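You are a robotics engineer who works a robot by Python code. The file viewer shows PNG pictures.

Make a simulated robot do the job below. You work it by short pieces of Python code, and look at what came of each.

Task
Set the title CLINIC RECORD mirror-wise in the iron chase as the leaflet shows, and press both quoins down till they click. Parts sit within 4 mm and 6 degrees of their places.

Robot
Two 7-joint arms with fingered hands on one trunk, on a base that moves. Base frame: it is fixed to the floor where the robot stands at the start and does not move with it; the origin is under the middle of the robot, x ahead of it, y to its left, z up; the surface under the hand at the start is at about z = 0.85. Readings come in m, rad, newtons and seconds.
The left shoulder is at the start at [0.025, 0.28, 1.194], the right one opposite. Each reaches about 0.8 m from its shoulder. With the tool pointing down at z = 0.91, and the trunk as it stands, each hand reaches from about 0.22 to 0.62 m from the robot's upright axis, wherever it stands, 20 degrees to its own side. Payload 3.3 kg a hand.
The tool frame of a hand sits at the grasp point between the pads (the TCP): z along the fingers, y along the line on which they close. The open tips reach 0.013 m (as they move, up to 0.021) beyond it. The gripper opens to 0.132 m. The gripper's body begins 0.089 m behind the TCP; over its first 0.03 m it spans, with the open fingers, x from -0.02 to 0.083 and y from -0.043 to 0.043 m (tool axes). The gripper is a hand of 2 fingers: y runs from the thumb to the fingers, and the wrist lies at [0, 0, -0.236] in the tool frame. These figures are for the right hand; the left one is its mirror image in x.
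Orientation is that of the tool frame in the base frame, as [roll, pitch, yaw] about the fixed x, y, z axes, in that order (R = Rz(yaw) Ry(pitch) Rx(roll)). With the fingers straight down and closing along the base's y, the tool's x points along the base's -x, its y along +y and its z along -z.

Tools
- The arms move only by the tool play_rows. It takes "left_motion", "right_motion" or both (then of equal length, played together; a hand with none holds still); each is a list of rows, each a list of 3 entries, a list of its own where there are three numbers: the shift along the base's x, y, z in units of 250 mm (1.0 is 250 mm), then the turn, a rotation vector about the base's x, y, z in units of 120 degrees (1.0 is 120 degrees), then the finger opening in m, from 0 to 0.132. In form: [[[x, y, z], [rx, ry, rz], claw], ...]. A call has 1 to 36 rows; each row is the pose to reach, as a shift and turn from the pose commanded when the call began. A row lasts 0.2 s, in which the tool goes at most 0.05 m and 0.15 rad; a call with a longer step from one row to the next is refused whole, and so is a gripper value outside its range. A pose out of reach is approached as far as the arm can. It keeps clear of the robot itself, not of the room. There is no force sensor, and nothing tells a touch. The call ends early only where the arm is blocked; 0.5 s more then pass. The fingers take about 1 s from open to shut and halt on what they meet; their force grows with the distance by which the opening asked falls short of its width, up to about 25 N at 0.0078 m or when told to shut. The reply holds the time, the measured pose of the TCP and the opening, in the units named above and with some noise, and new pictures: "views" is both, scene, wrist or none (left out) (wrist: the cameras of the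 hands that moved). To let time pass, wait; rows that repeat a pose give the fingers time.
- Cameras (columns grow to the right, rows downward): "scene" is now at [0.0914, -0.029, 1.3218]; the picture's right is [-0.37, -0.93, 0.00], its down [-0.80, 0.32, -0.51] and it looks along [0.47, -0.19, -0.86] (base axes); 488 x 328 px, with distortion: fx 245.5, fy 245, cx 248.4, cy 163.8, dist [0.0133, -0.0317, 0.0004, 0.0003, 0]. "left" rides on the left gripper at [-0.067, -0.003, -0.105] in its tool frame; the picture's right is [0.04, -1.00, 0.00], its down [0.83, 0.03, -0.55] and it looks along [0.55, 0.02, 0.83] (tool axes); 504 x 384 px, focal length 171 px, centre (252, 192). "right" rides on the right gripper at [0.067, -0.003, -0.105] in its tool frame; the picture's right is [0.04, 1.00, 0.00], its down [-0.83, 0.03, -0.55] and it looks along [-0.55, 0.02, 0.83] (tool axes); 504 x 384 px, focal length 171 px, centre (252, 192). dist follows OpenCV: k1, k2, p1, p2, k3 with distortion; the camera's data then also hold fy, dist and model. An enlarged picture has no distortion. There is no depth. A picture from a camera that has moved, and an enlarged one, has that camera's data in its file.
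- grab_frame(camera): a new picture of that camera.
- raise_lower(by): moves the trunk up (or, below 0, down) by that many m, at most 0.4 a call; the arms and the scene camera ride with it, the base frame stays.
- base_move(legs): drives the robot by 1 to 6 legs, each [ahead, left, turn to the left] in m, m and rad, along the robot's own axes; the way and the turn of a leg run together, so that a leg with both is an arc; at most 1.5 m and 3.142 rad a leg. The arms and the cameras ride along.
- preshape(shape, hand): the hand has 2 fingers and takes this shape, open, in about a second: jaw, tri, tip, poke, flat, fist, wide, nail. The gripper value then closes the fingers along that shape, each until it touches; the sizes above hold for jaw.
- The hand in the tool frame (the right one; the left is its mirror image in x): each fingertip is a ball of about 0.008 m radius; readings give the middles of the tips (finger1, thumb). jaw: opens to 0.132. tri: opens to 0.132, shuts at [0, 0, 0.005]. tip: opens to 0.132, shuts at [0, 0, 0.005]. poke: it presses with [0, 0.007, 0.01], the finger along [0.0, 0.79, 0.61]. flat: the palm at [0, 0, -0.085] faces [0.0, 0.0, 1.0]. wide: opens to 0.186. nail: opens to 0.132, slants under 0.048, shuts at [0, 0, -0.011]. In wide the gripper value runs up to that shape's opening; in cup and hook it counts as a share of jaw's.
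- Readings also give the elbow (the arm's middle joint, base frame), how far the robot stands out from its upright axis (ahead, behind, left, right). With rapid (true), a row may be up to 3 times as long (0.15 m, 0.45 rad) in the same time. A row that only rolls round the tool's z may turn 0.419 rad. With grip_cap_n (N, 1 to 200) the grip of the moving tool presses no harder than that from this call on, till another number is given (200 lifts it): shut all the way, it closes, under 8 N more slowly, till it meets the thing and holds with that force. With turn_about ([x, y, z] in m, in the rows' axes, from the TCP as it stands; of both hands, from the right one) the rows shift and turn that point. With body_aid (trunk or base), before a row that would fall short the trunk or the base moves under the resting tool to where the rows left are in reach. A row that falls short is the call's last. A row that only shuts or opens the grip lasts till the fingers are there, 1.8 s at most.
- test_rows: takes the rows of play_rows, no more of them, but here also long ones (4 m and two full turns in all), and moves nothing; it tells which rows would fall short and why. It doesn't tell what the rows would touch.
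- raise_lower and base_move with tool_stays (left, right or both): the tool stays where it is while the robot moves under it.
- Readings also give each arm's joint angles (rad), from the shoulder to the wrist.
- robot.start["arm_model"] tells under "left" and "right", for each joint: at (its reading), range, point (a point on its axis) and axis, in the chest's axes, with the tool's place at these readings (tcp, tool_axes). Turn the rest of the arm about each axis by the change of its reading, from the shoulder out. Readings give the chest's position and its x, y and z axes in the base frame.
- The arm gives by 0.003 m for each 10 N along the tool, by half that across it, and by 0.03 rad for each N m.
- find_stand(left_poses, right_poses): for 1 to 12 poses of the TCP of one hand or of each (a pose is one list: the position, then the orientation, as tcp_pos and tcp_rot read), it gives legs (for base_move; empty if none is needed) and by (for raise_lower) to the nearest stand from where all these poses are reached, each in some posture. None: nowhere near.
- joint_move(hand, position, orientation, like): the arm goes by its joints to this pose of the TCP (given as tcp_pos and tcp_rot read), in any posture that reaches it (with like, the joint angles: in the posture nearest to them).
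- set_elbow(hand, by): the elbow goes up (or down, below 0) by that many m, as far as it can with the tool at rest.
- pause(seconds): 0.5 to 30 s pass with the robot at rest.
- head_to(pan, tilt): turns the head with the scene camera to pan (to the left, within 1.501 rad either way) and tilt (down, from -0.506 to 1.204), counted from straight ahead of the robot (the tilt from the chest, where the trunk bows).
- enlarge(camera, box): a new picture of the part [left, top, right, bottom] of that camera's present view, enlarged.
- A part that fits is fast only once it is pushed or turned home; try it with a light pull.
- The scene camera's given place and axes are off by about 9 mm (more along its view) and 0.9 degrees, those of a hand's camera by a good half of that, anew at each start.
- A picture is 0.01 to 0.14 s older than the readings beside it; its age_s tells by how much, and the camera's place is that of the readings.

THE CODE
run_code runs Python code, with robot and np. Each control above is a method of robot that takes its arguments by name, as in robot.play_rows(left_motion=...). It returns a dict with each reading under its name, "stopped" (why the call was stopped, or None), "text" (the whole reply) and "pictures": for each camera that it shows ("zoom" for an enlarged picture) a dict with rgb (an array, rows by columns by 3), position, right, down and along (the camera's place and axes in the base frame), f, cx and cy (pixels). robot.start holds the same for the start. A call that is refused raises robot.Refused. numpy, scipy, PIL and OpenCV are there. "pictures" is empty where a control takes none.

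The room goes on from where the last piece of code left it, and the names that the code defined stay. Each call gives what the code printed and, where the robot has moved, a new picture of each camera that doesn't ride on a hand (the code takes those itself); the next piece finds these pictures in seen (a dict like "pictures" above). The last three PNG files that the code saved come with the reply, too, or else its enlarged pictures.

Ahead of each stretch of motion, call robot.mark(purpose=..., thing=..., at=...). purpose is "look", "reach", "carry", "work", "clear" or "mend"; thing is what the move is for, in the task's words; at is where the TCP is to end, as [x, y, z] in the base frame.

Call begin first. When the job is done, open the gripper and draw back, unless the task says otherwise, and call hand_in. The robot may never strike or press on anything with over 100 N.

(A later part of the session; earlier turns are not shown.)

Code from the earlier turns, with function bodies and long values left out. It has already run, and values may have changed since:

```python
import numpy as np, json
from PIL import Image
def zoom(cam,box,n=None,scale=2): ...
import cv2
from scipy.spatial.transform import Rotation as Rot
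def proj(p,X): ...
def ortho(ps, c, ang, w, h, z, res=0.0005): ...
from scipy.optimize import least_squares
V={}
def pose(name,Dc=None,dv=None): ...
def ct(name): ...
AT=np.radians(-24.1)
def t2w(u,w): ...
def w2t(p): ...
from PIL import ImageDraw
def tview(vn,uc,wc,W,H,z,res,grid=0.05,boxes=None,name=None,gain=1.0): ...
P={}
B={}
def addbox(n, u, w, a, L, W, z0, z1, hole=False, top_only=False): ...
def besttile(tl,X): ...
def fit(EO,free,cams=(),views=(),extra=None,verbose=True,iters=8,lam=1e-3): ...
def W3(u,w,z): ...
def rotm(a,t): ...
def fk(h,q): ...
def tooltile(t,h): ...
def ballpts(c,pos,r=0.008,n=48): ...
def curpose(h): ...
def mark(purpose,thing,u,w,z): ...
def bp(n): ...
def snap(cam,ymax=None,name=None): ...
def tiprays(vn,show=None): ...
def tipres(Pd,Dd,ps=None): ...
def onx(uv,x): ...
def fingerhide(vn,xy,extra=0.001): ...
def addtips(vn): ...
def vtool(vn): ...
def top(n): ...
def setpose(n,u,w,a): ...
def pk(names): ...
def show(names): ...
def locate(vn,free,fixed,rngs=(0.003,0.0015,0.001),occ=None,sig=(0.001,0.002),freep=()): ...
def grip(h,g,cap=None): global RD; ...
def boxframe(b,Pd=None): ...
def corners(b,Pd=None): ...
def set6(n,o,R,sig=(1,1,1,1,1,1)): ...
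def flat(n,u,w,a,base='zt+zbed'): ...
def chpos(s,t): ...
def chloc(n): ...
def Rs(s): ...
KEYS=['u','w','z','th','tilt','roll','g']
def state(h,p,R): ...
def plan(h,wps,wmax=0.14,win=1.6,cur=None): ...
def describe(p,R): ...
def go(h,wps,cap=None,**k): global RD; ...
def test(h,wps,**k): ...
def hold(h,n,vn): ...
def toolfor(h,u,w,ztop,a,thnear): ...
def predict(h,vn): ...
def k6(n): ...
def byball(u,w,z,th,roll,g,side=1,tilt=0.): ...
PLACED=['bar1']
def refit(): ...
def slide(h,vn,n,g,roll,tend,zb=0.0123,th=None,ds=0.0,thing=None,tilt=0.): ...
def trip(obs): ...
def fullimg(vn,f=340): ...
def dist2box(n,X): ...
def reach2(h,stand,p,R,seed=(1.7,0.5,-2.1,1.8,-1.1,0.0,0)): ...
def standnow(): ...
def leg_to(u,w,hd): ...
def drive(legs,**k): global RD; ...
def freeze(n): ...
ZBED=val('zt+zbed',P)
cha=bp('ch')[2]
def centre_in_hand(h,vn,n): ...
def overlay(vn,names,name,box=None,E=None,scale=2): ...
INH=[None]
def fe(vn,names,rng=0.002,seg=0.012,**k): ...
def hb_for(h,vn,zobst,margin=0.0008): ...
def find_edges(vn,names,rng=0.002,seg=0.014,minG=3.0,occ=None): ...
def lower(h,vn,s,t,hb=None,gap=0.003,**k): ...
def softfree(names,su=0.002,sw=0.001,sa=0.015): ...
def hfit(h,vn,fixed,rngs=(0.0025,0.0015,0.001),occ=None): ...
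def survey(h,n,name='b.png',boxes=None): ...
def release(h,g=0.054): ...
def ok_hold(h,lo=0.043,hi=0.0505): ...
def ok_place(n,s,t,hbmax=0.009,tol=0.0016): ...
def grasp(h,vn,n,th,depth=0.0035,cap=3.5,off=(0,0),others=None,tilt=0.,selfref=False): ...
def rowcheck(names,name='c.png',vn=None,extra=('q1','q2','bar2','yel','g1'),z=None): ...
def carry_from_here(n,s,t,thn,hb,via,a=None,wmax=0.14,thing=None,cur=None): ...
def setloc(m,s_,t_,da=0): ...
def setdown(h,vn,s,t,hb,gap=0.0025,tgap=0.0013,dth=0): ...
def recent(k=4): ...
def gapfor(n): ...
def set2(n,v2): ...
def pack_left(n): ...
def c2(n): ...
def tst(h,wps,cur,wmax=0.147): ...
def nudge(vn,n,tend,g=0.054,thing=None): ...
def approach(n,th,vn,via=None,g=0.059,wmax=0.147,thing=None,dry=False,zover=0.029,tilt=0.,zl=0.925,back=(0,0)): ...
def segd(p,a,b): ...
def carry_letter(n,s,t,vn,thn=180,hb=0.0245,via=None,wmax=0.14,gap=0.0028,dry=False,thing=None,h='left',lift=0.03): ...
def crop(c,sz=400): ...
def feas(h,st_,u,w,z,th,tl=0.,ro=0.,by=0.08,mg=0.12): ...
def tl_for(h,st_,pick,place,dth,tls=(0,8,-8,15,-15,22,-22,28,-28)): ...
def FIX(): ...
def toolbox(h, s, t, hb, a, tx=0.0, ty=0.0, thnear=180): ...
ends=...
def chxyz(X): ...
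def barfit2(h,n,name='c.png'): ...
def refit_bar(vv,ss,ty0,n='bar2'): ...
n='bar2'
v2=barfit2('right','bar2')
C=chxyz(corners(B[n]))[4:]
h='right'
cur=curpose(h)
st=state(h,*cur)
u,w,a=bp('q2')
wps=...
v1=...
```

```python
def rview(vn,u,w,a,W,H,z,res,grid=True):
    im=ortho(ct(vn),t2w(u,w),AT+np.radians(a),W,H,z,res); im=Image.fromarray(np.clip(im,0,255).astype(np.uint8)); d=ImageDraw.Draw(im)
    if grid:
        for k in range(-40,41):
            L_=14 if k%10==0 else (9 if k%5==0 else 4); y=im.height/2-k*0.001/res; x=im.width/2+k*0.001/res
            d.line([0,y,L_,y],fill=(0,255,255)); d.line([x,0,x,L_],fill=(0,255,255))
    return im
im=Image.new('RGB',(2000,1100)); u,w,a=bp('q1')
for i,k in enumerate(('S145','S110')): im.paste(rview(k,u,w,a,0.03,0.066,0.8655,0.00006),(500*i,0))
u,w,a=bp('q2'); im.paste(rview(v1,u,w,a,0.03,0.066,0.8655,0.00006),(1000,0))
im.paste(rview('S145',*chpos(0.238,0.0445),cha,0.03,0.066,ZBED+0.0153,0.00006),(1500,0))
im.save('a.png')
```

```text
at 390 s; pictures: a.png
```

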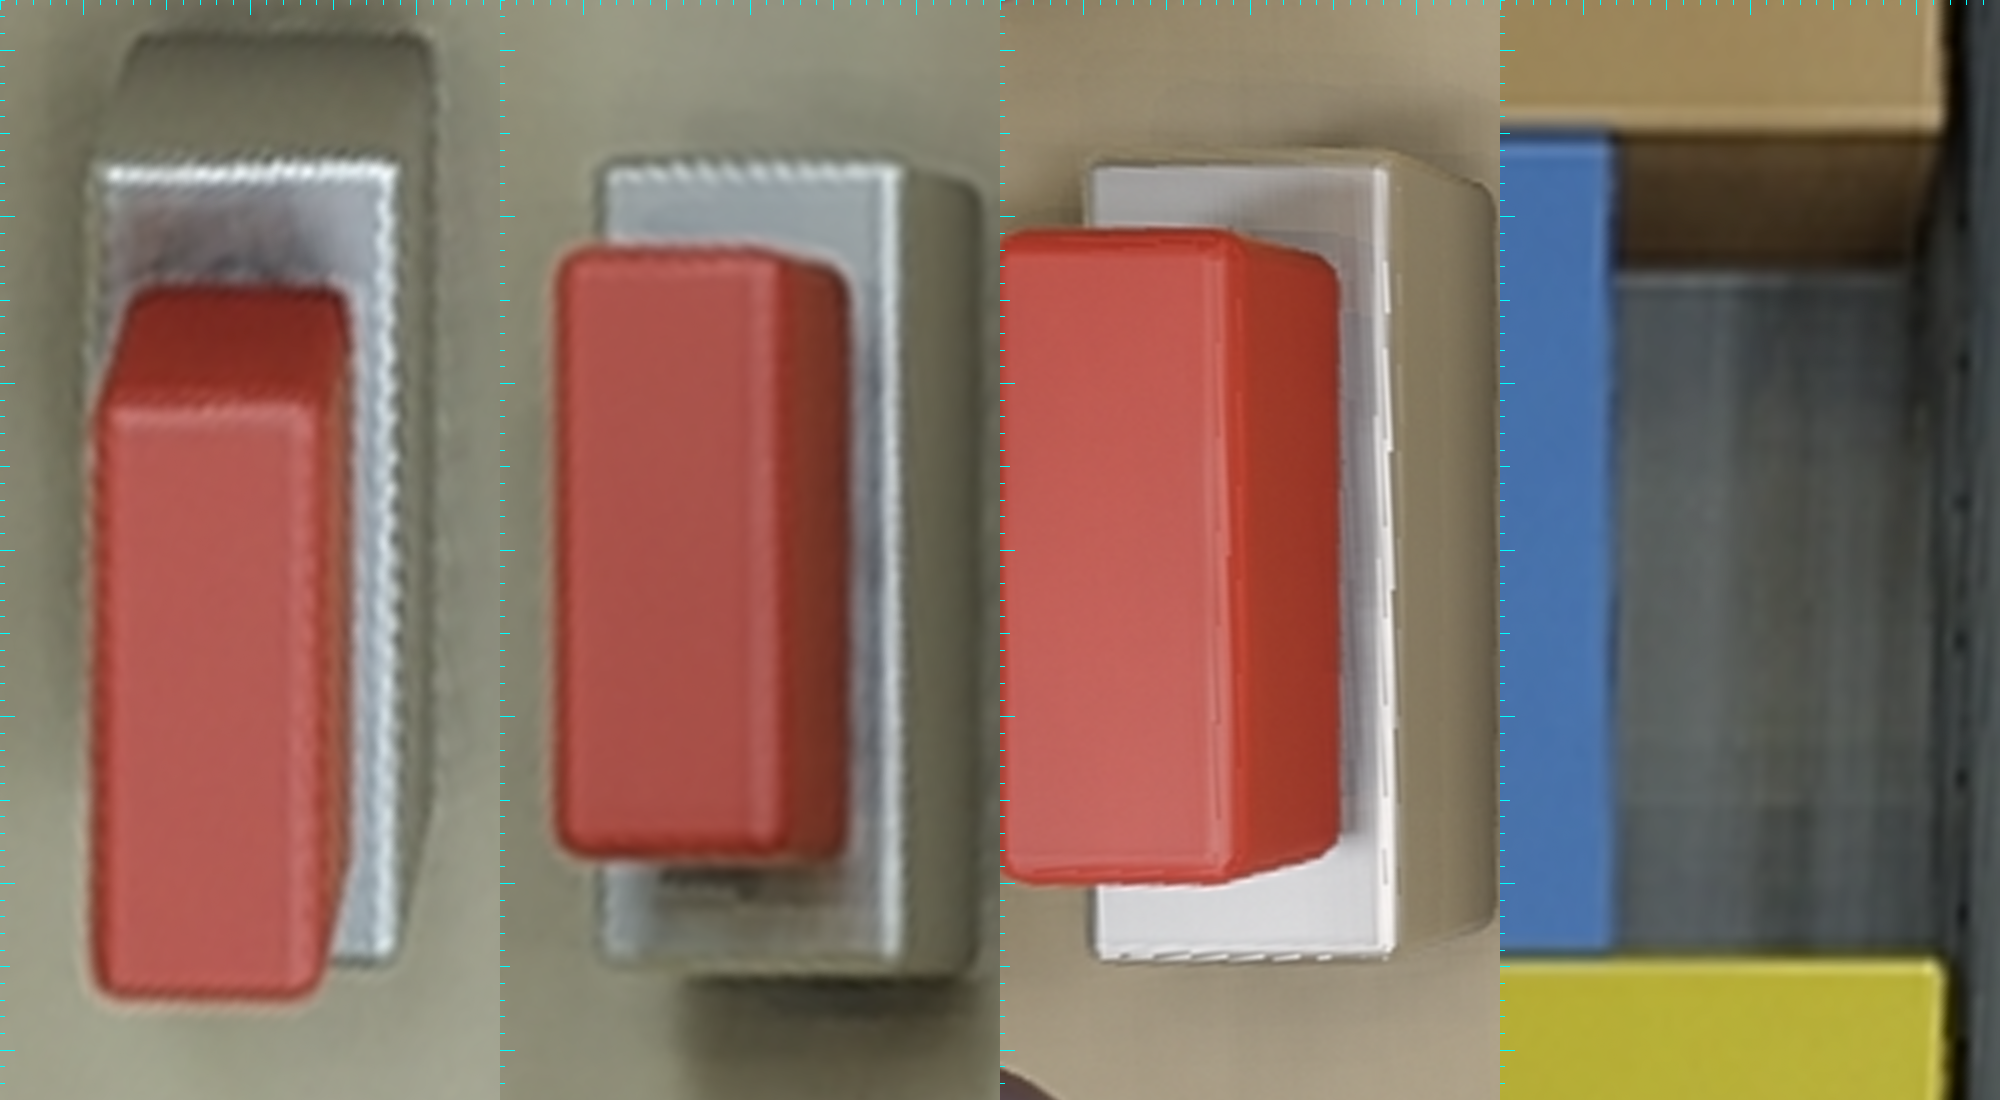

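```python
ANG=np.linspace(0,2*np.pi,240,endpoint=False); NN=np.c_[np.cos(ANG),np.sin(ANG)]
BT=dict(L=0.035,W=0.0135,top=0.029,bot=0.0155,r=0.0015)
def btcorners(o,Rb,bt):
    # o: middle of the quoin's underside
    r=bt['r']; return o+np.array([[sx*(bt['W']/2-r),sy*(bt['L']/2-r),z] for sx in (-1,1) for sy in (-1,1) for z in (bt['bot']+r,bt['top']-r)])@Rb.T
def redrays(vn,o,Rb,hide=True,npts=160):
    C=btcorners(o,Rb,dict(BT,r=-0.002)); bt=besttile(ct(vn),C)
    if bt is None: bt=besttile(ct(vn),btcorners(o,Rb,dict(BT,r=0.003)))
    t=bt[1]; k=3; im=cv2.resize(t['rgb'].astype(np.float32),None,fx=k,fy=k,interpolation=cv2.INTER_CUBIC); c=cv2.GaussianBlur(im[...,0]-im[...,1],(0,0),1.5)
    uv=(proj(t,btcorners(o,Rb,dict(BT,r=-0.004)))[0]+0.5)*k-0.5; roi=np.zeros(c.shape,np.uint8); cv2.fillConvexPoly(roi,cv2.convexHull(uv.astype(np.int32)),1)
    red=(im[...,0]>1.55*im[...,1])&(roi>0)&(c>25); thr=0.5*(np.percentile(c[red],35)+8)
    m=((c>thr)&(im[...,0]>1.27*im[...,1])&(roi>0)).astype(np.uint8); m=cv2.morphologyEx(m,cv2.MORPH_OPEN,np.ones((5,5),np.uint8))
    cs=max(cv2.findContours(m,cv2.RETR_EXTERNAL,cv2.CHAIN_APPROX_NONE)[0],key=cv2.contourArea)[:,0].astype(float)
    px=(cs[np.linspace(0,len(cs)-1,npts).astype(int)]+0.5)/k-0.5
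    d=np.outer((px[:,0]-t['cx'])/t['f'],t['right'])+np.outer((px[:,1]-t['cy'])/t['f'],t['down'])+t['along']
    if hide and V[vn]['cam']!='scene':
        R=pose(vn)[1]; q=d@R; ok=np.array([not fingerhide(vn,x[:2]/x[2],0.0) for x in q]); px,d=px[ok],d[ok]
    return dict(vn=vn,t=t,px=px,d=d,pos=np.array(t['position']))
def silres(ob,o,Rb,bt,off=(0,0)):
    C=btcorners(o,Rb,bt); ax=C.mean(0)-ob['pos']; d0=np.linalg.norm(ax); ax=ax/d0; e1=np.cross(ax,ob['t']['down']); e1/=np.linalg.norm(e1); e2=np.cross(ax,e1); Em=np.c_[e1,e2]
    dc=(C-ob['pos'])@ax; c2=(C-ob['pos'])@Em*(d0/dc)[:,None]; p2=ob['d']@Em*(d0/(ob['d']@ax))[:,None]+off
    sup=(c2@NN.T+(bt['r']*d0/dc)[:,None]).max(0); return (p2@NN.T-sup).max(1)
def qframe(u,w,z,a,tx=0,ty=0): return W3(u,w,z),rotm([0,0,1],AT+np.radians(a)-np.pi/2)@rotm([1,0,0],np.radians(tx))@rotm([0,1,0],np.radians(ty))
def drawq(ob,o,Rb,sz=500):
    t=ob['t']; body=o+np.array([[sx*0.0093,sy*0.0246,z] for z in (0.0153,0) for sx,sy in ((-1,1),(1,1),(1,-1),(-1,-1))])@Rb.T; uv=proj(t,body)[0]; al=np.vstack([uv,ob['px']]); m=(al.min(0)+al.max(0))/2; r=np.ptp(al,axis=0).max()*0.62
    im=Image.fromarray(t['rgb']).transform((sz,sz),Image.EXTENT,(m[0]-r+.5,m[1]-r+.5,m[0]+r+.5,m[1]+r+.5),Image.BICUBIC); d=ImageDraw.Draw(im); f=lambda p:(p-m+r)*sz/(2*r); e=silres(ob,o,Rb,BT)
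    for p,x in zip(f(ob['px']),e): d.ellipse([p[0]-1,p[1]-1,p[0]+1,p[1]+1],fill=(0,255,0) if abs(x)<0.0003 else (255,255,0) if abs(x)<0.0007 else (0,0,255))
    for i,j in [(0,1),(1,2),(2,3),(3,0),(4,5),(5,6),(6,7),(7,4)]: d.line([*f(uv[i]),*f(uv[j])],fill=(0,255,255) if i<4 else (255,0,255))
    return im
zt=P['zt']; obs=[]
for qn,ks in (('q1',['S110','S145','S121','L20','L21']),('q2',['R144','S121','S110','S143'])):
    for k in ks:
        try: u,w,a=bp(qn); obs.append((qn,redrays(k,*qframe(u,w,zt,a),hide=False)))
        except Exception as ex: print(k,ex)
def f(x):
    bt=dict(zip(('L','W','top','bot','r'),x[:5]/1000)); ps=dict(q1=x[5:8],q2=x[8:11]); out=[]
    for i,(qn,ob) in enumerate(obs):
        u,w,a=ps[qn]; out.append(silres(ob,*qframe(u/1000,w/1000,zt,a),bt,x[11+2*i:13+2*i]/1000)/(0.0002 if ob['vn']=='R144' else 0.0005))
    return np.concatenate(out+[x[11:]/0.25])
x0=np.r_[35,13.5,29,15.5,1.5,np.array(bp('q1'))*[1e3,1e3,1],np.array(bp('q2'))*[1e3,1e3,1],np.zeros(2*len(obs))]
r=least_squares(f,x0,loss='soft_l1'); print(np.round(r.x,2)); BT=dict(zip(('L','W','top','bot','r'),r.x[:5]/1000))
im=Image.new('RGB',(2000,1500))
for i,(qn,ob) in enumerate(obs):
    u,w,a=dict(q1=r.x[5:8],q2=r.x[8:11])[qn]; im.paste(drawq(ob,*qframe(u/1000,w/1000,zt,a)),(500*(i%4),500*(i//4)))
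im.save('a.png')
```

```text
[ 3.5210e+01  1.3120e+01  3.1350e+01  1.8110e+01  1.3300e+00 -4.7490e+01
  2.1873e+02 -1.0338e+02  4.2384e+02  4.3012e+02 -7.4800e+00 -2.0000e-01
  2.1000e-01  6.4000e-01 -5.0000e-02  5.4000e-01  1.6000e-01  1.0000e-02
 -1.2900e+00  8.0000e-02 -1.1900e+00 -1.0000e-02 -2.8000e-01 -3.8000e-01
  1.6000e-01 -1.0800e+00  5.0000e-01 -4.8000e-01 -4.0000e-02]
at 390 s; pictures: a.png
```

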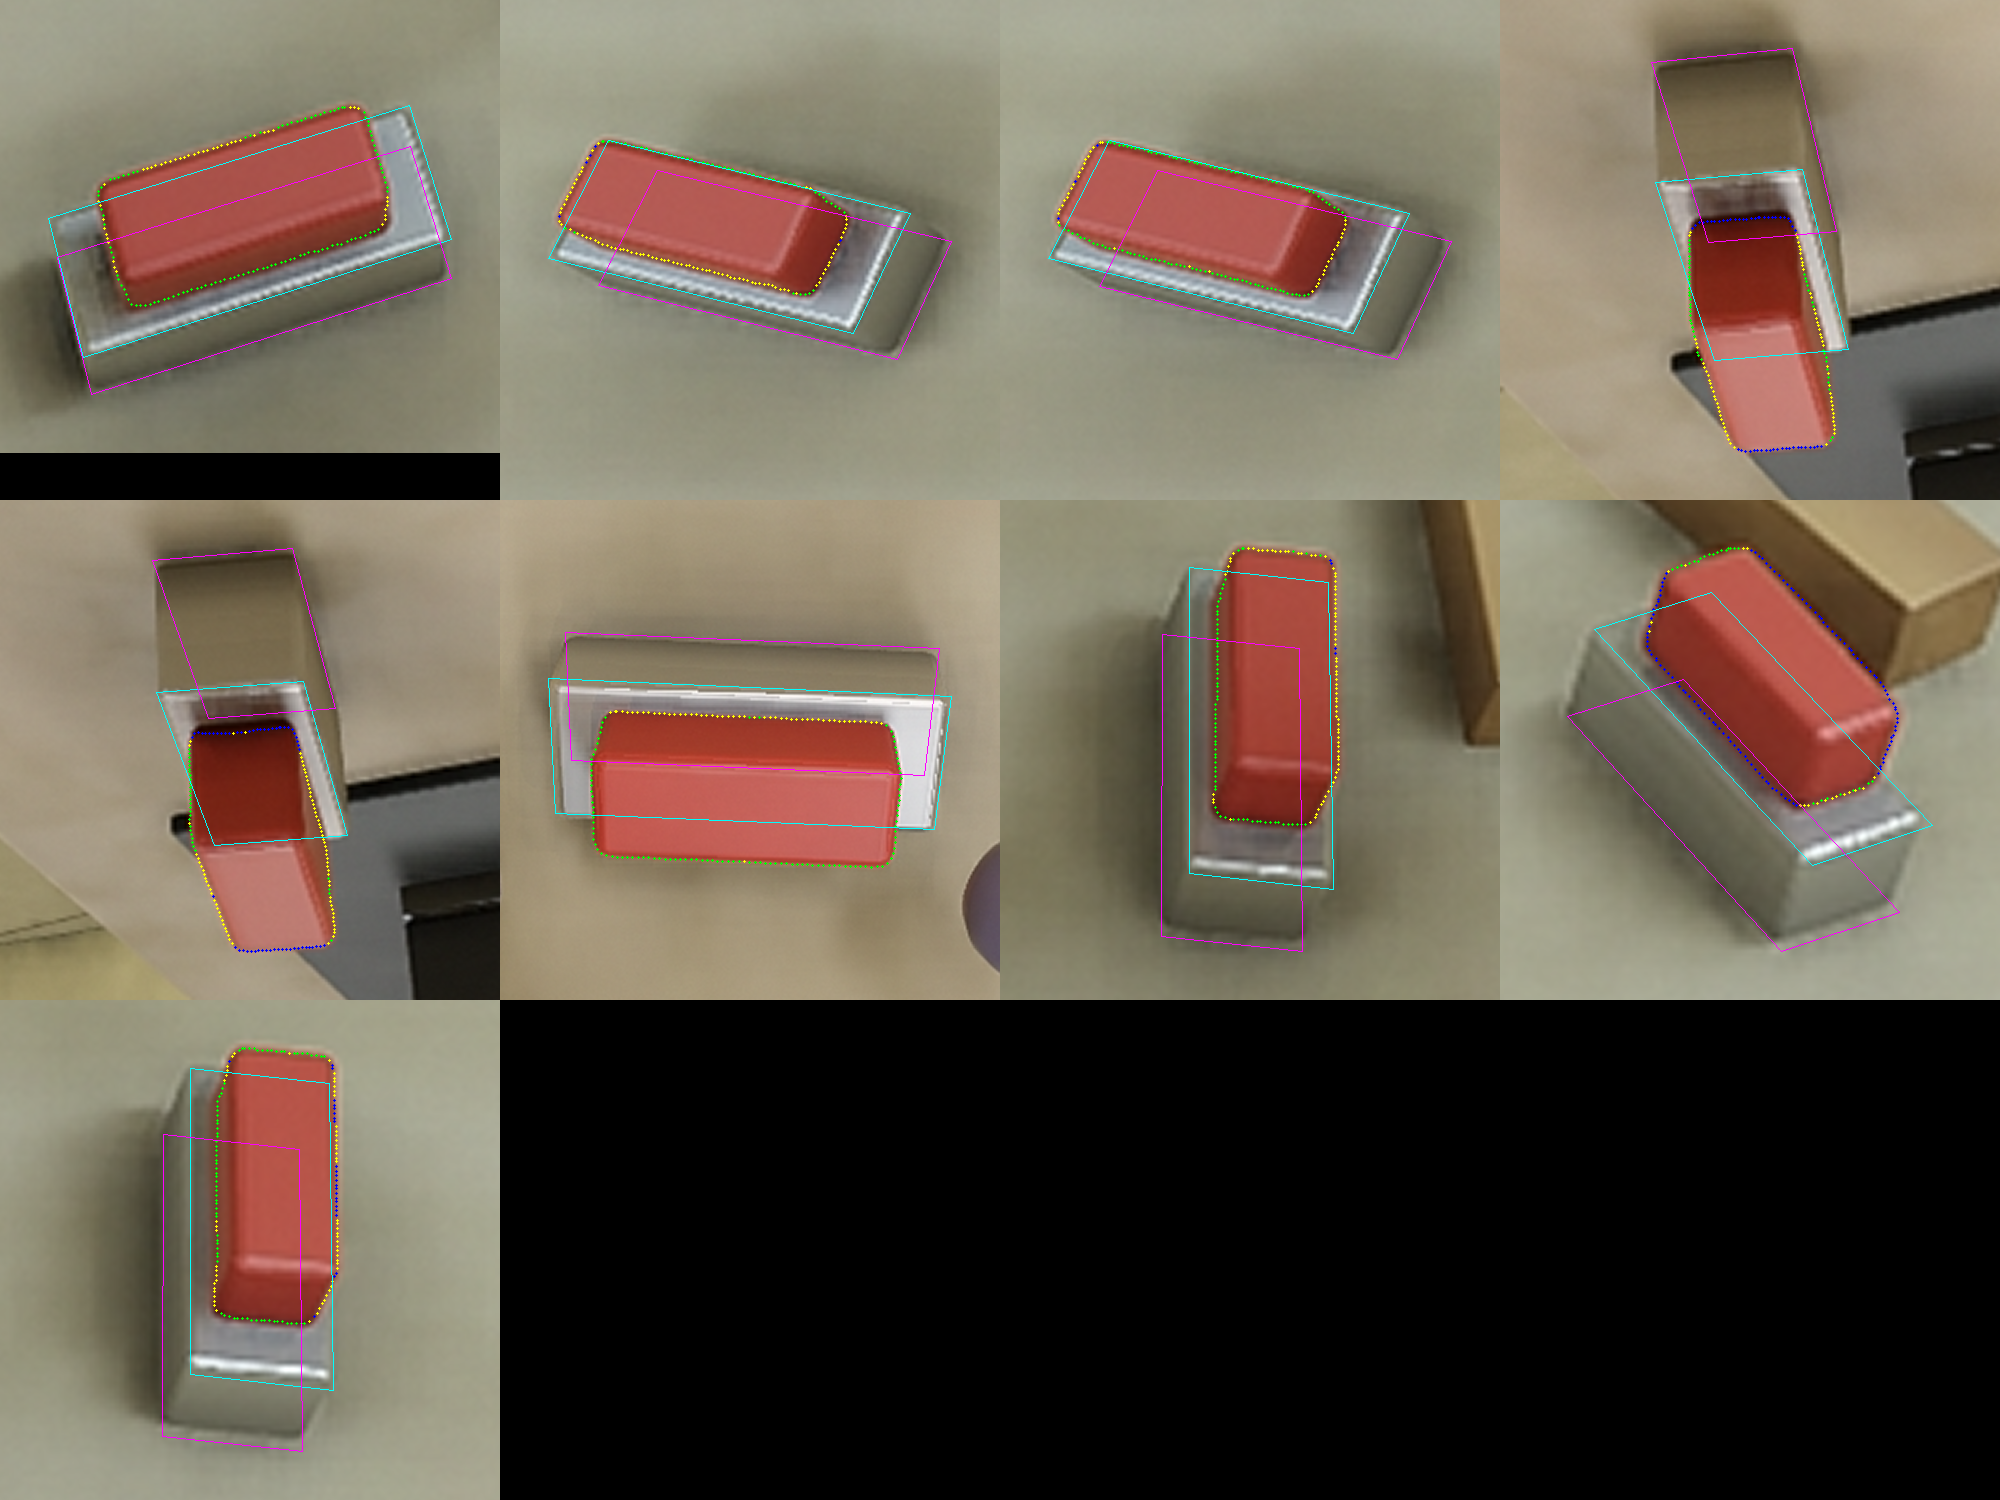

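```python
setpose('q1',*(r.x[5:8]*[1e-3,1e-3,1])); setpose('q2',*(r.x[8:11]*[1e-3,1e-3,1]))
HQ={}
def qbody(o,Rb): return o+np.array([[sx*0.0093,sy*0.0246,z] for z in (0.0155,0) for sx,sy in ((-1,1),(1,1),(1,-1),(-1,-1))])@Rb.T
def qsolve(vns,o,Rb,sig,bt=None,name='a.png',wts=None):
    # sig: prior widths for shift (3, in the quoin's axes, m) and turn (3, deg)
    bt=bt or BT; sig=np.array(sig,float); x=np.zeros(6); c=np.array([0,0,0.025])
    def ps(x):
        R=Rb@Rot.from_rotvec(np.radians(x[3:]*sig[3:])).as_matrix(); return o+Rb@(c+x[:3]*sig[:3])-R@c,R
    for it in range(2):
        ob=[redrays(k,*ps(x)) for k in vns]
        fr=lambda x: np.concatenate([silres(b,*ps(x),bt)/(0.0008 if V[b['vn']]['cam']!='scene' else 0.0016) for b in ob])
        for rnd in range(3):
            e=fr(x); w=1/np.sqrt(1+(e/(1.5 if rnd==0 else 0.5))**2)**1.5
            x=least_squares(lambda x:np.r_[fr(x)*w,x],x).x
    o2,R2=ps(x); im=Image.new('RGB',(800*len(ob),800))
    for i,b in enumerate(ob): im.paste(drawq(b,o2,R2,800),(800*i,0))
    im.save(name); print('  qsolve',np.round(x*sig*[1e3,1e3,1e3,1,1,1],2),[round(float(np.median(np.abs(silres(b,o2,R2,bt))))*1e3,2) for b in ob])
    return o2,R2
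def qangles(Rb):
    a,tx,ty=Rot.from_matrix(Rb).as_euler('ZXY'); return np.round(np.degrees([(a-AT+np.pi/2+np.pi)%(2*np.pi)-np.pi,tx,ty]),2)
def qhold(h,vn,o,Rb):
    p,R=vtool(vn); HQ[h]=(R.T@(o-p),R.T@Rb); print('  in hand: button top',np.round(R.T@(o+Rb[:,2]*BT['top']-p)*1e3,2))
h='right'; u,w,a=bp('q2'); o,Rb=qsolve([v1],*qframe(u,w,zt,a),[.002,.002,.0001,.01,.01,2]); u,w=w2t(o); a=qangles(Rb)[0]; print(u,w,a)
z=zt+BT['top']-0.0036+0.005
go(h,[dict(u=u,w=w,z=z+0.013,th=180+a,tilt=0,roll=0,v=0.008),dict(z=z,v=0.006)],cur=vtool(v1))
grip(h,0.0,cap=5); INH[0]='q2'
v=snap(h); locate(v,[],['ch','mat','bar1','bl2','yel'],rngs=(0.003,0.0015),sig=(0.002,0.004))
o,Rb=qsolve([v],o,Rb,[.002,.002,.0007,.3,.3,2]); print(np.round(w2t(o),4),o[2],qangles(Rb)); qhold(h,v,o,Rb)
```

```text
qsolve [ 0.33  0.02  0.01  0.   -0.   -0.  ] [0.1]
0.42416375885000407 0.43009791397145014 -7.48
5 rows; stopped: None | aim [424.2 430.1 883. ] [172.52   0.     0.  ] | at u 423.5 w 429.9 z 881.5 th 172.51 tilt -0.12 roll -0.30 | width 0.0481
  q [1.745, 0.347, -2.183, 1.499, -1.019, 0.192, -0.209] tips [[0.0002, 0.0317, 0.0051], [-0.0001, -0.0321, 0.0055]] t 392.0
grip 0.0 -> 0.0328 [[-0.0002, 0.0235, 0.0058], [0.0007, -0.0244, 0.0041]] dt 1.2 None | u 423.6 w 429.8 z 881.4 th 172.51 tilt -0.12 roll -0.31
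R146 n 29 med 0.09 inl 0.93 dv [ 0.5 -0.4  1.7 -1.6  0.2 -0.1] {'ch': 12, 'mat': 15, 'bar1': 0, 'bl2': 0, 'yel': 0}
  tool u 423.9 w 430.5 z 883.0 th 172.51 tilt -0.04 roll -0.27
  qsolve [ 0.13 -0.27  0.42  0.01 -0.03  0.07] [0.07]
[0.4243 0.4298] 0.850639405064205 [-7.41  0.01 -0.03]
  in hand: button top [0.47 0.63 0.97]
at 393 s; pictures: scene, a.png
```

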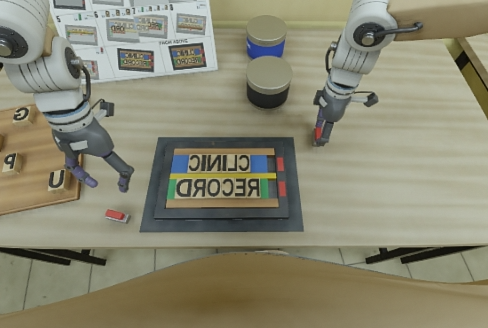

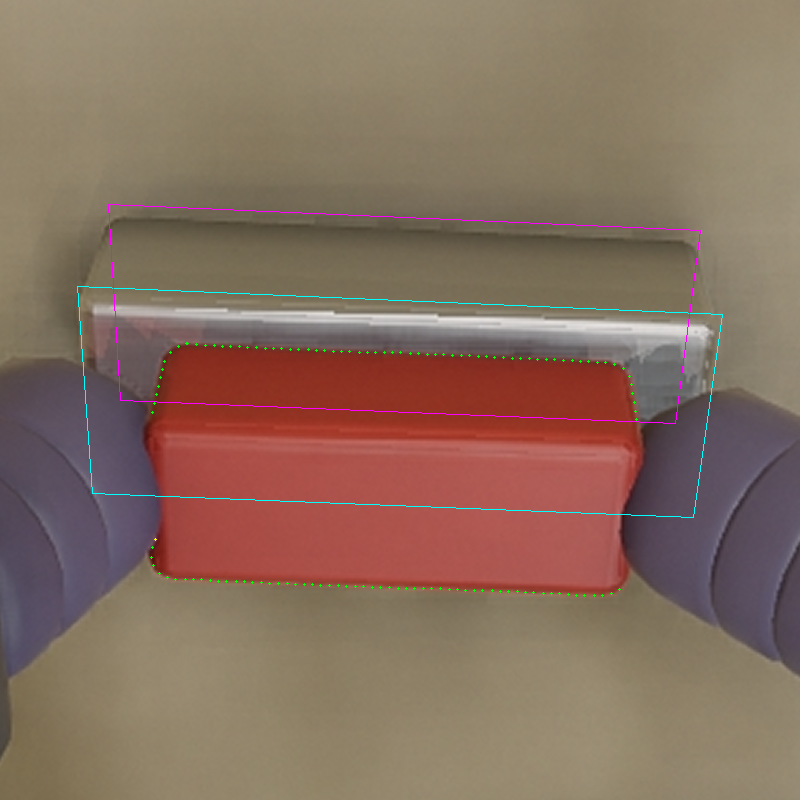

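```python
def toolq(h,s,t,z,tx=0.,ty=0.,da=0.,thnear=180):
    oh,Rh=HQ[h]; o,Rb=qframe(*chpos(s,t),ZBED+z,cha+da,tx,ty); R=Rb@Rh.T; s_=state(h,o-R@oh,R); s_[3]+=360*round((thnear-s_[3])/360)
    return dict(zip(KEYS[:6],map(float,s_[:6])))
def FIX(): return ['ch','mat']+[m for m in PLACED if m[0]!='q']
def qfit(h,scene=True,sig=(.001,.001,.001,2,3,1.5),free=('yel','bar2','bl2','g2')):
    v=snap(h); vs=[v]+([snap('scene')] if scene else []); fx=FIX(); fr=softfree(list(free),su=0.0007,sw=0.001,sa=0.004); base=[m for m in fx if m not in ('yel','bar2','g2','Ra','E')]
    p,R=vtool(v); o,Rb=p+R@HQ[h][0],R@HQ[h][1]
    addbox('qx',0,0,0,'LQ','WQ','zt','zt+hB'); set6('qx',o+Rb[:,2]*0.029,Rb); occ=fx+['qx']+[m for m in PLACED if m[0]=='q']
    for k in vs:
        V[k]['sig']=[.0015]*3+[.003]*3
        for rng in (0.004,0.002): E=fe(k,base,rng,seg=0.008,occ=occ); fit(E,[],views=[k],iters=2,verbose=False)
    for rng in (0.002,0.001): E=sum([fe(k,fx,rng,seg=0.008,occ=occ) for k in vs],[]); e,sd=fit(E,pk(fr),views=vs,iters=3,verbose=False)
    p,R=vtool(v); print(v,'med %.2f'%np.median(np.abs(e)),'dv',np.round(V[v]['d']*1e3,1),'tool',describe(p,R))
    for m in ('yel','bar2'):
        C=chxyz(corners(B[m]))[:4]; print('  ',m,'right end t',np.round(np.sort(C[C[:,0]>200][:,1]),1),'left',np.round(np.sort(C[C[:,0]<200][:,1]),1))
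    print('   bl2 right %.1f g2 right %.1f t %.1f'%(chloc('bl2')[0]*1e3+20,chloc('g2')[0]*1e3+9.2,chloc('g2')[1]*1e3))
    o,Rb=qsolve(vs,p+R@HQ[h][0],R@HQ[h][1],sig); print('  mid',np.round(chxyz(o[None])[0],2),'angles',qangles(Rb),'\n  under',np.round(chxyz(qbody(o,Rb)[4:]),1).tolist()); qhold(h,v,o,Rb)
    u,w=w2t(o); im=Image.new('RGB',(1600,1000))
    for i,k in enumerate(vs): im.paste(tview(k,u,w,0.08,0.1,ZBED+0.0153,0.0001,grid=None),(800*i,0))
    im.save('b.png'); return v
h='right'; tg=toolq(h,0.2401,0.0428,0.0245,tx=10); print(tg)
wps=[dict(z=0.915,v=0.011),dict(u=0.37,w=0.39,z=0.925,th=176,roll=4),dict(tg,z=tg['z']+0.008,v=0.03),dict(tg,v=0.008)]
if test(h,wps,cur=vtool(v)):
    mark('carry','first quoin',tg['u'],tg['w'],tg['z']-0.024); go(h,wps,cur=vtool(v)); v2=qfit(h)
```

```text
{'u': 0.2974377076076383, 'w': 0.3405969020078337, 'z': 0.9139890025872635, 'th': 179.99395207176406, 'tilt': -0.08716713709653831, 'roll': 9.723513567488068}
11 rows: every row is in reach
11 rows; stopped: None | aim [297.4 340.6 914. ] [ 1.7999e+02 -9.0000e-02  9.7200e+00] | at u 297.8 w 341.8 z 913.6 th 179.96 tilt -0.28 roll 9.77 | width 0.0327
  q [1.785, 0.056, -1.998, 1.899, -1.161, -0.103, 0.318] tips [[0.0007, 0.0249, 0.0055], [0.0007, -0.0244, 0.0041]] t 396.3
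R147 med 0.50 dv [ 0.7  0.9  2.2 -2.5  9.7 -1.7] tool u 297.4 w 341.3 z 915.2 th 179.86 tilt 0.08 roll 9.32
   yel right end t [69.4 82.8] left [69.6 83. ]
   bar2 right end t [133.3 152.6] left [134.4 153.6]
   bl2 right 229.2 g2 right 228.6 t 109.1
  qsolve [-0.58 -0.16 -0.98 -0.15 -1.87  0.05] [0.2, 0.82]
  mid [240.43  42.43  24.69] angles [ 0.01  9.45 -2.05] 
  under [[231.2, 18.1, 28.4], [249.8, 18.2, 29.1], [249.7, 66.8, 21.0], [231.1, 66.6, 20.3]]
  in hand: button top [-0.31  0.77  1.95]
at 396 s; pictures: scene, a.png, b.png
```

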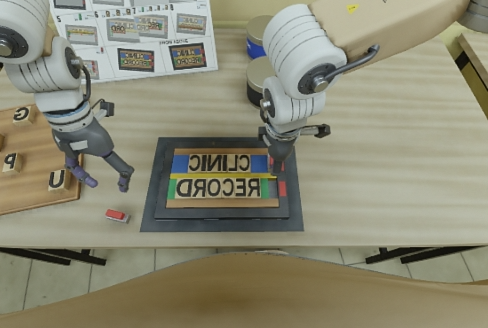

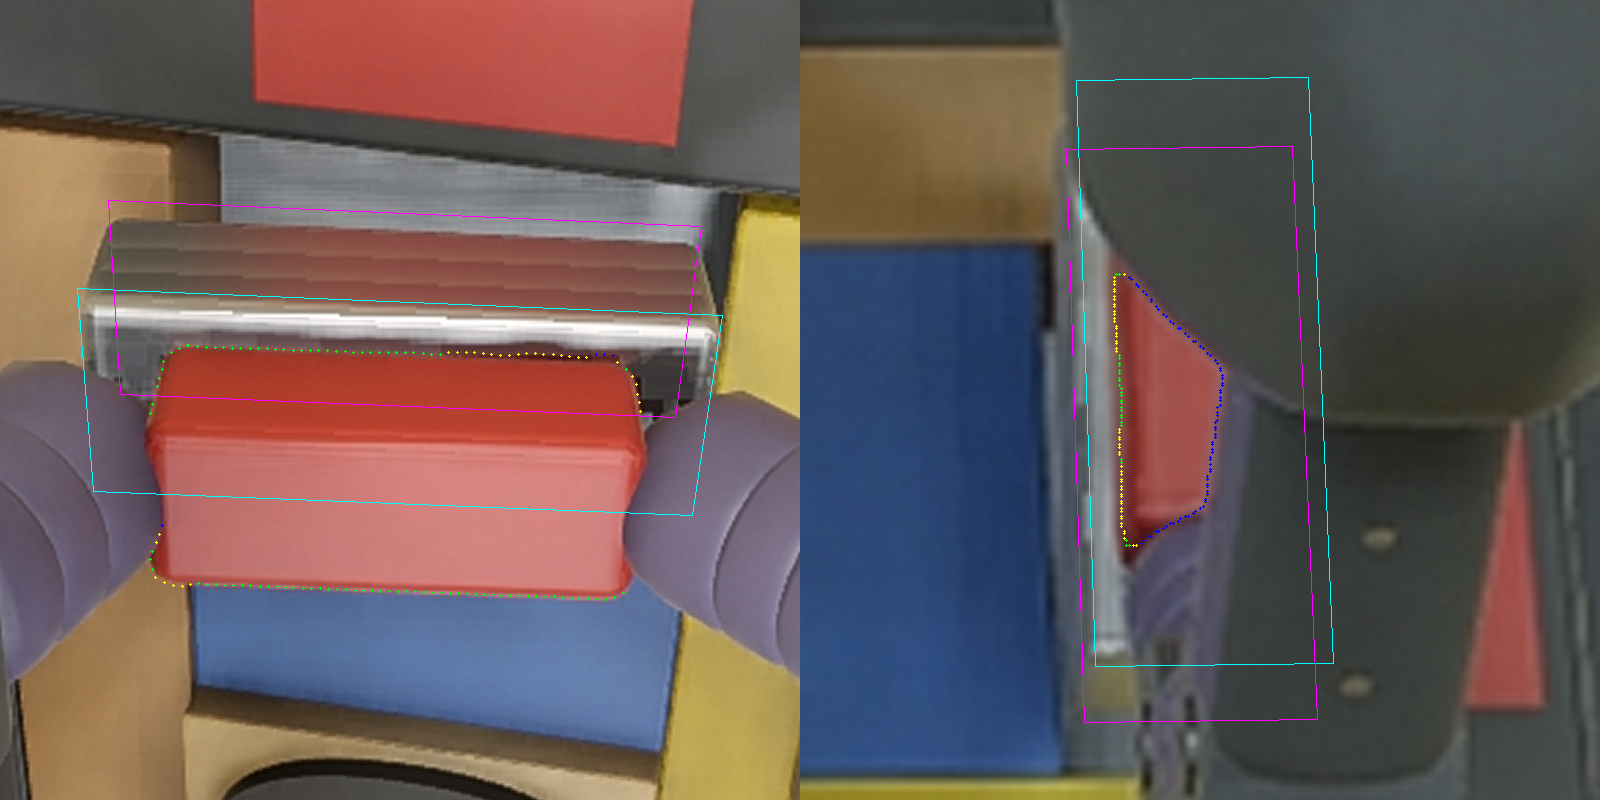

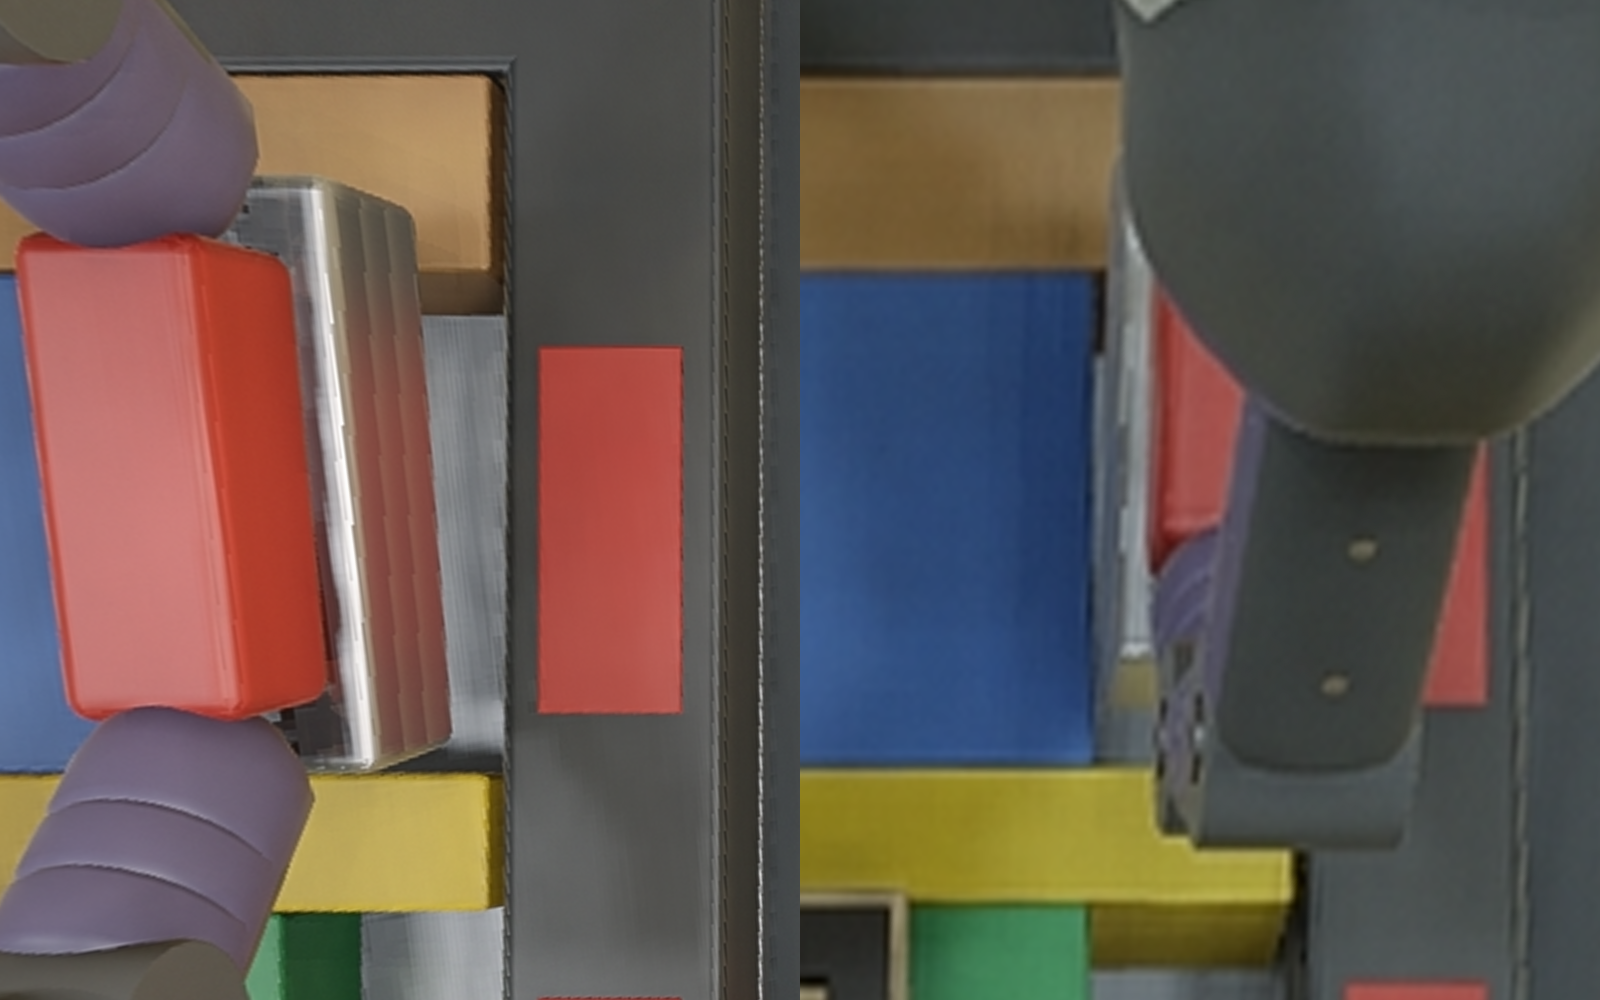

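```python
h='right'
def qfit(h,sig=(.0005,.001,.0005,1,1,1),free=('yel','bar2','bl2','g2')):
    v=snap(h); vs=[v,snap('scene')]; fx=FIX(); fr=softfree(list(free),su=0.0007,sw=0.001,sa=0.004); base=[m for m in fx if m not in ('yel','bar2','g2','Ra','E')]
    p,R=vtool(v); o,Rb=p+R@HQ[h][0],R@HQ[h][1]
    addbox('qx',0,0,0,'LQ','WQ','zt','zt+hB'); set6('qx',o+Rb[:,2]*0.029,Rb); occ=fx+['qx']+[m for m in PLACED if m[0]=='q']
    for k in vs:
        V[k]['sig']=[.0015]*3+[.003]*3
        for rng in (0.004,0.002): E=fe(k,base,rng,seg=0.008,occ=occ); fit(E,[],views=[k],iters=2,verbose=False)
    for rng in (0.002,0.001): E=sum([fe(k,fx,rng,seg=0.008,occ=occ) for k in vs],[]); e,sd=fit(E,pk(fr),views=vs,iters=3,verbose=False)
    p,R=vtool(v); print(v,'med %.2f'%np.median(np.abs(e)),'dv',np.round(V[v]['d']*1e3,1),'tool',describe(p,R))
    for m in ('yel','bar2'):
        C=chxyz(corners(B[m]))[:4]; print('  ',m,'right end t',np.round(np.sort(C[C[:,0]>200][:,1]),1),'left',np.round(np.sort(C[C[:,0]<200][:,1]),1))
    print('   bl2 right %.1f g2 right %.1f t %.1f'%(chloc('bl2')[0]*1e3+20,chloc('g2')[0]*1e3+9.2,chloc('g2')[1]*1e3))
    o,Rb=qsolve([v],p+R@HQ[h][0],R@HQ[h][1],sig); print('  mid',np.round(chxyz(o[None])[0],2),'angles',qangles(Rb),'\n  under',np.round(chxyz(qbody(o,Rb)[4:]),1).tolist()); qhold(h,v,o,Rb); QP[h]=(o,Rb)
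    u,w=w2t(o); im=Image.new('RGB',(1600,1000))
    for i,k in enumerate(vs): im.paste(tview(k,u,w,0.08,0.1,ZBED+0.0153,0.0001,grid=None),(800*i,0))
    im.save('b.png'); return v
QP={}
qhold(h,'R146',o,Rb); p,R=vtool(v2); o1,R1=qsolve([v2],p+R@HQ[h][0],R@HQ[h][1],(.0005,.001,.0005,1,.5,1)); print(np.round(chxyz(o1[None])[0],2),qangles(R1)); qhold(h,v2,o1,R1)
wps=[dict(toolq(h,0.2401,0.0426,0.0140,tx=10),v=0.005),dict(toolq(h,0.2401,0.0426,0.0139,tx=10),n=0.8),dict(toolq(h,0.2401,0.0456,0.0139,tx=10),v=0.002)]
if test(h,wps,cur=vtool(v2)):
    go(h,wps,cur=vtool(v2)); v2=qfit(h)
```

```text
in hand: button top [0.47 0.63 0.97]
  qsolve [ 0.27 -0.29  0.24 -0.06 -0.15  0.06] [0.14]
[240.52  42.72  25.86] [ 0.03  9.53 -0.33]
  in hand: button top [0.72 0.92 0.73]
7 rows: every row is in reach
7 rows; stopped: None | aim [297.2 338.1 903.2] [179.96  -0.24   9.79] | at u 297.4 w 338.0 z 900.7 th 179.90 tilt -0.68 roll 10.09 | width 0.0327
  q [1.754, 0.051, -2.016, 1.902, -1.148, -0.152, 0.325] tips [[0.0005, 0.0246, 0.0054], [0.0007, -0.0244, 0.0041]] t 397.9
R149 med 0.52 dv [ 0.5  1.   1.6 -6.5 -3.4  3.7] tool u 296.7 w 338.4 z 902.1 th 180.11 tilt -0.42 roll 10.42
   yel right end t [70.2 83.6] left [69.6 83. ]
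   bar2 right end t [133.9 153.1] left [134.2 153.4]
   bl2 right 228.8 g2 right 229.2 t 108.9
  qsolve [ 0.21  0.02  0.22  0.05 -0.54 -0.01] [0.13]
  mid [239.97  45.    13.05] angles [ 0.18 10.68 -0.36] 
  under [[230.6, 20.8, 17.5], [249.2, 20.8, 17.7], [249.3, 69.2, 8.5], [230.7, 69.2, 8.4]]
  in hand: button top [0.87 0.9  0.51]
at 398 s; pictures: scene, a.png, b.png
```

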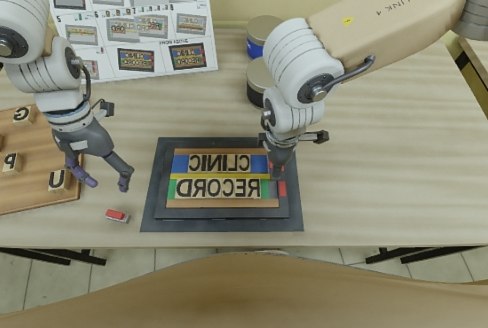

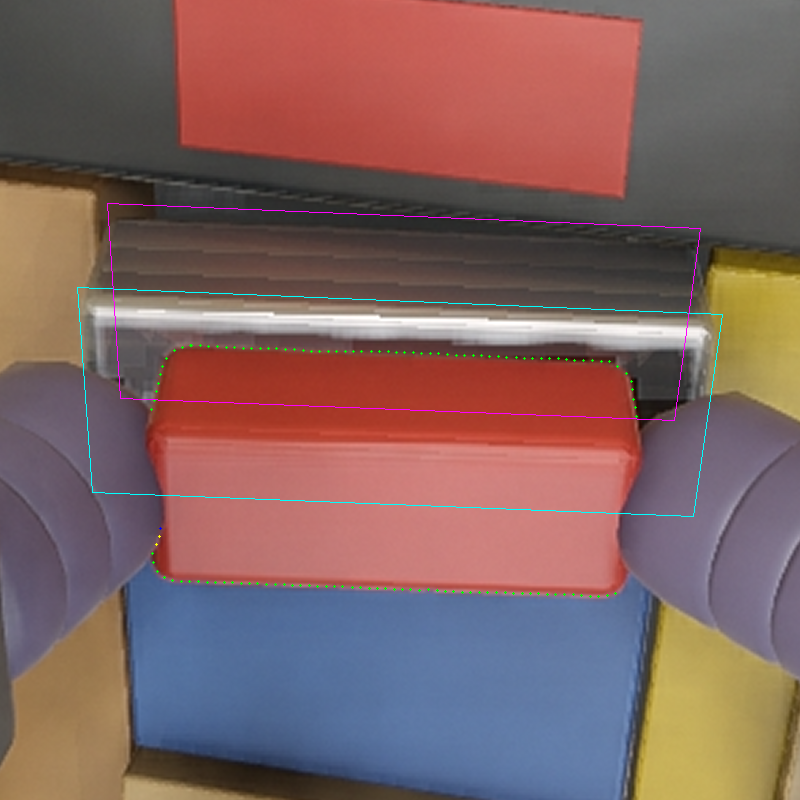

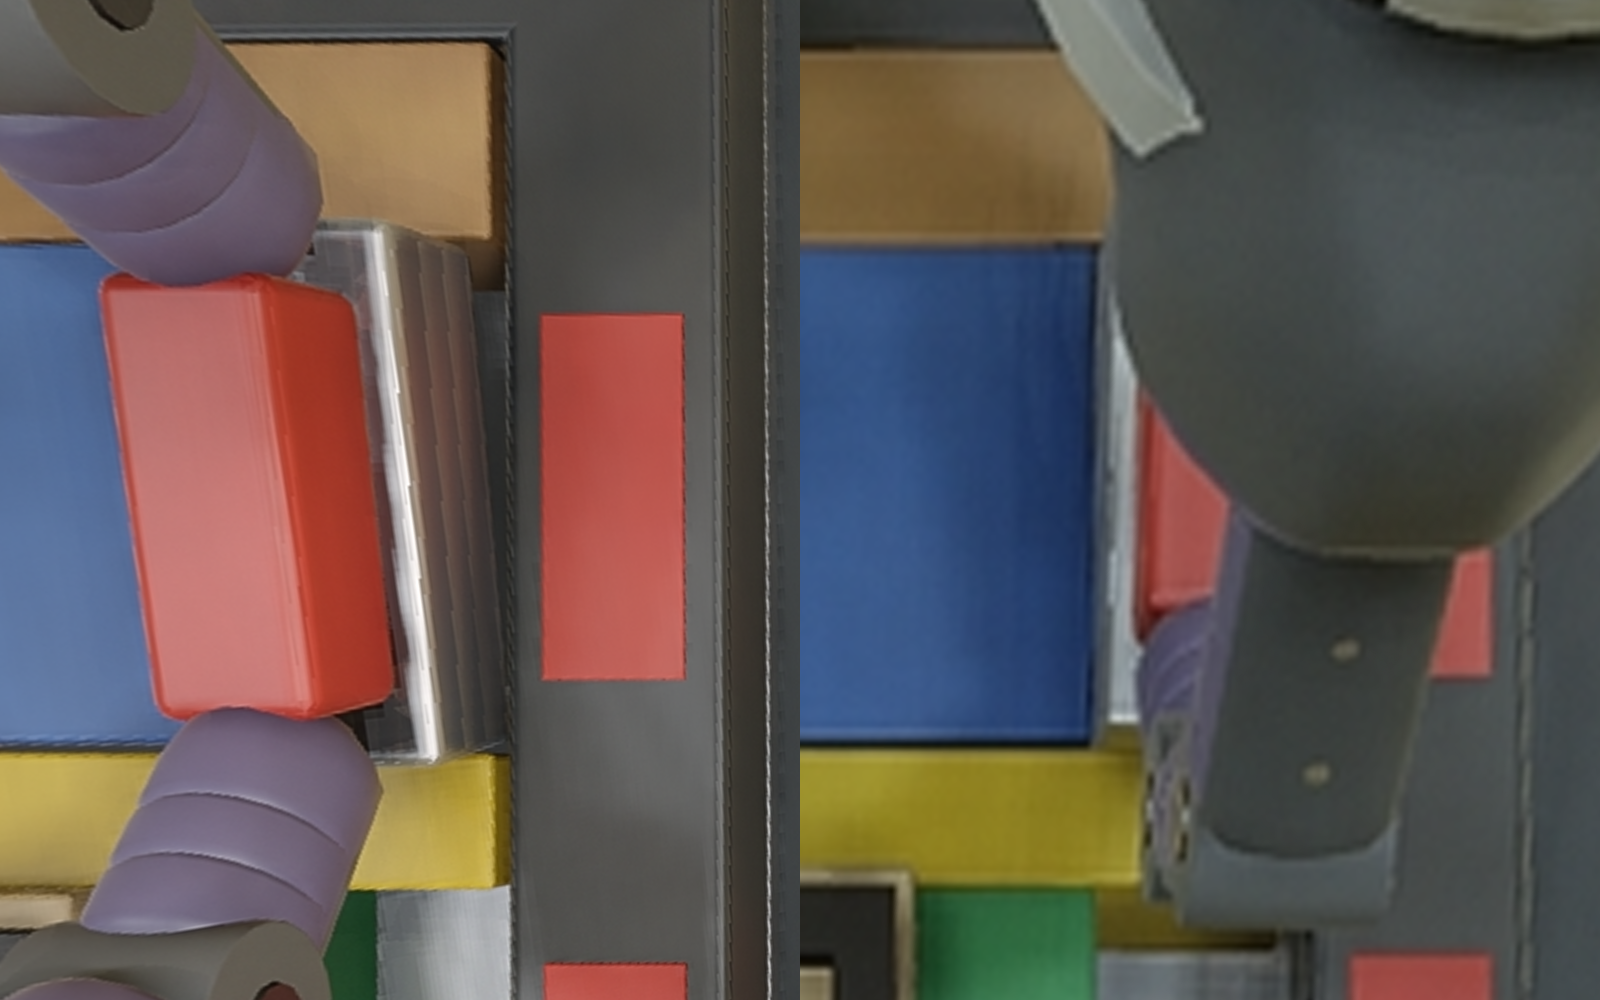

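```python
h='right'
wps=[dict(toolq(h,0.2402,0.0454,0.0100,tx=5),v=0.004,n=1.2),dict(toolq(h,0.2403,0.0453,0.0065,tx=0.5),v=0.004,n=1.2),dict(toolq(h,0.2404,0.0453,0.0008,tx=0),v=0.004)]
if test(h,wps,cur=vtool(v2)):
    go(h,wps,cur=vtool(v2)); v2=qfit(h)
```

```text
6 rows: every row is in reach
6 rows; stopped: None | aim [297.3 344.  890.2] [179.93  -0.76  -0.26] | at u 298.3 w 343.4 z 889.7 th 179.91 tilt -0.57 roll -0.23 | width 0.0328
  q [1.726, 0.072, -2.035, 1.691, -1.089, 0.089, 0.112] tips [[0.0004, 0.0247, 0.0047], [0.0007, -0.0244, 0.0041]] t 399.3
R151 med 0.58 dv [ 0.   1.6  1.9 -6.5 -4.6  0.6] tool u 297.3 w 343.5 z 891.3 th 179.94 tilt -0.34 roll 0.16
   yel right end t [71.8 85.2] left [69.7 83.1]
   bar2 right end t [135.4 154.7] left [134.3 153.5]
   bl2 right 228.8 g2 right 229.3 t 109.7
  qsolve [ 0.16 -0.11  0.08  0.01 -0.33  0.03] [0.07]
  mid [240.93  45.67   2.  ] angles [ 0.11  0.43 -0.76] 
  under [[231.6, 21.1, 2.1], [250.2, 21.1, 2.3], [250.2, 70.3, 1.9], [231.7, 70.3, 1.7]]
  in hand: button top [0.99 1.01 0.43]
at 399 s; pictures: scene, a.png, b.png
```

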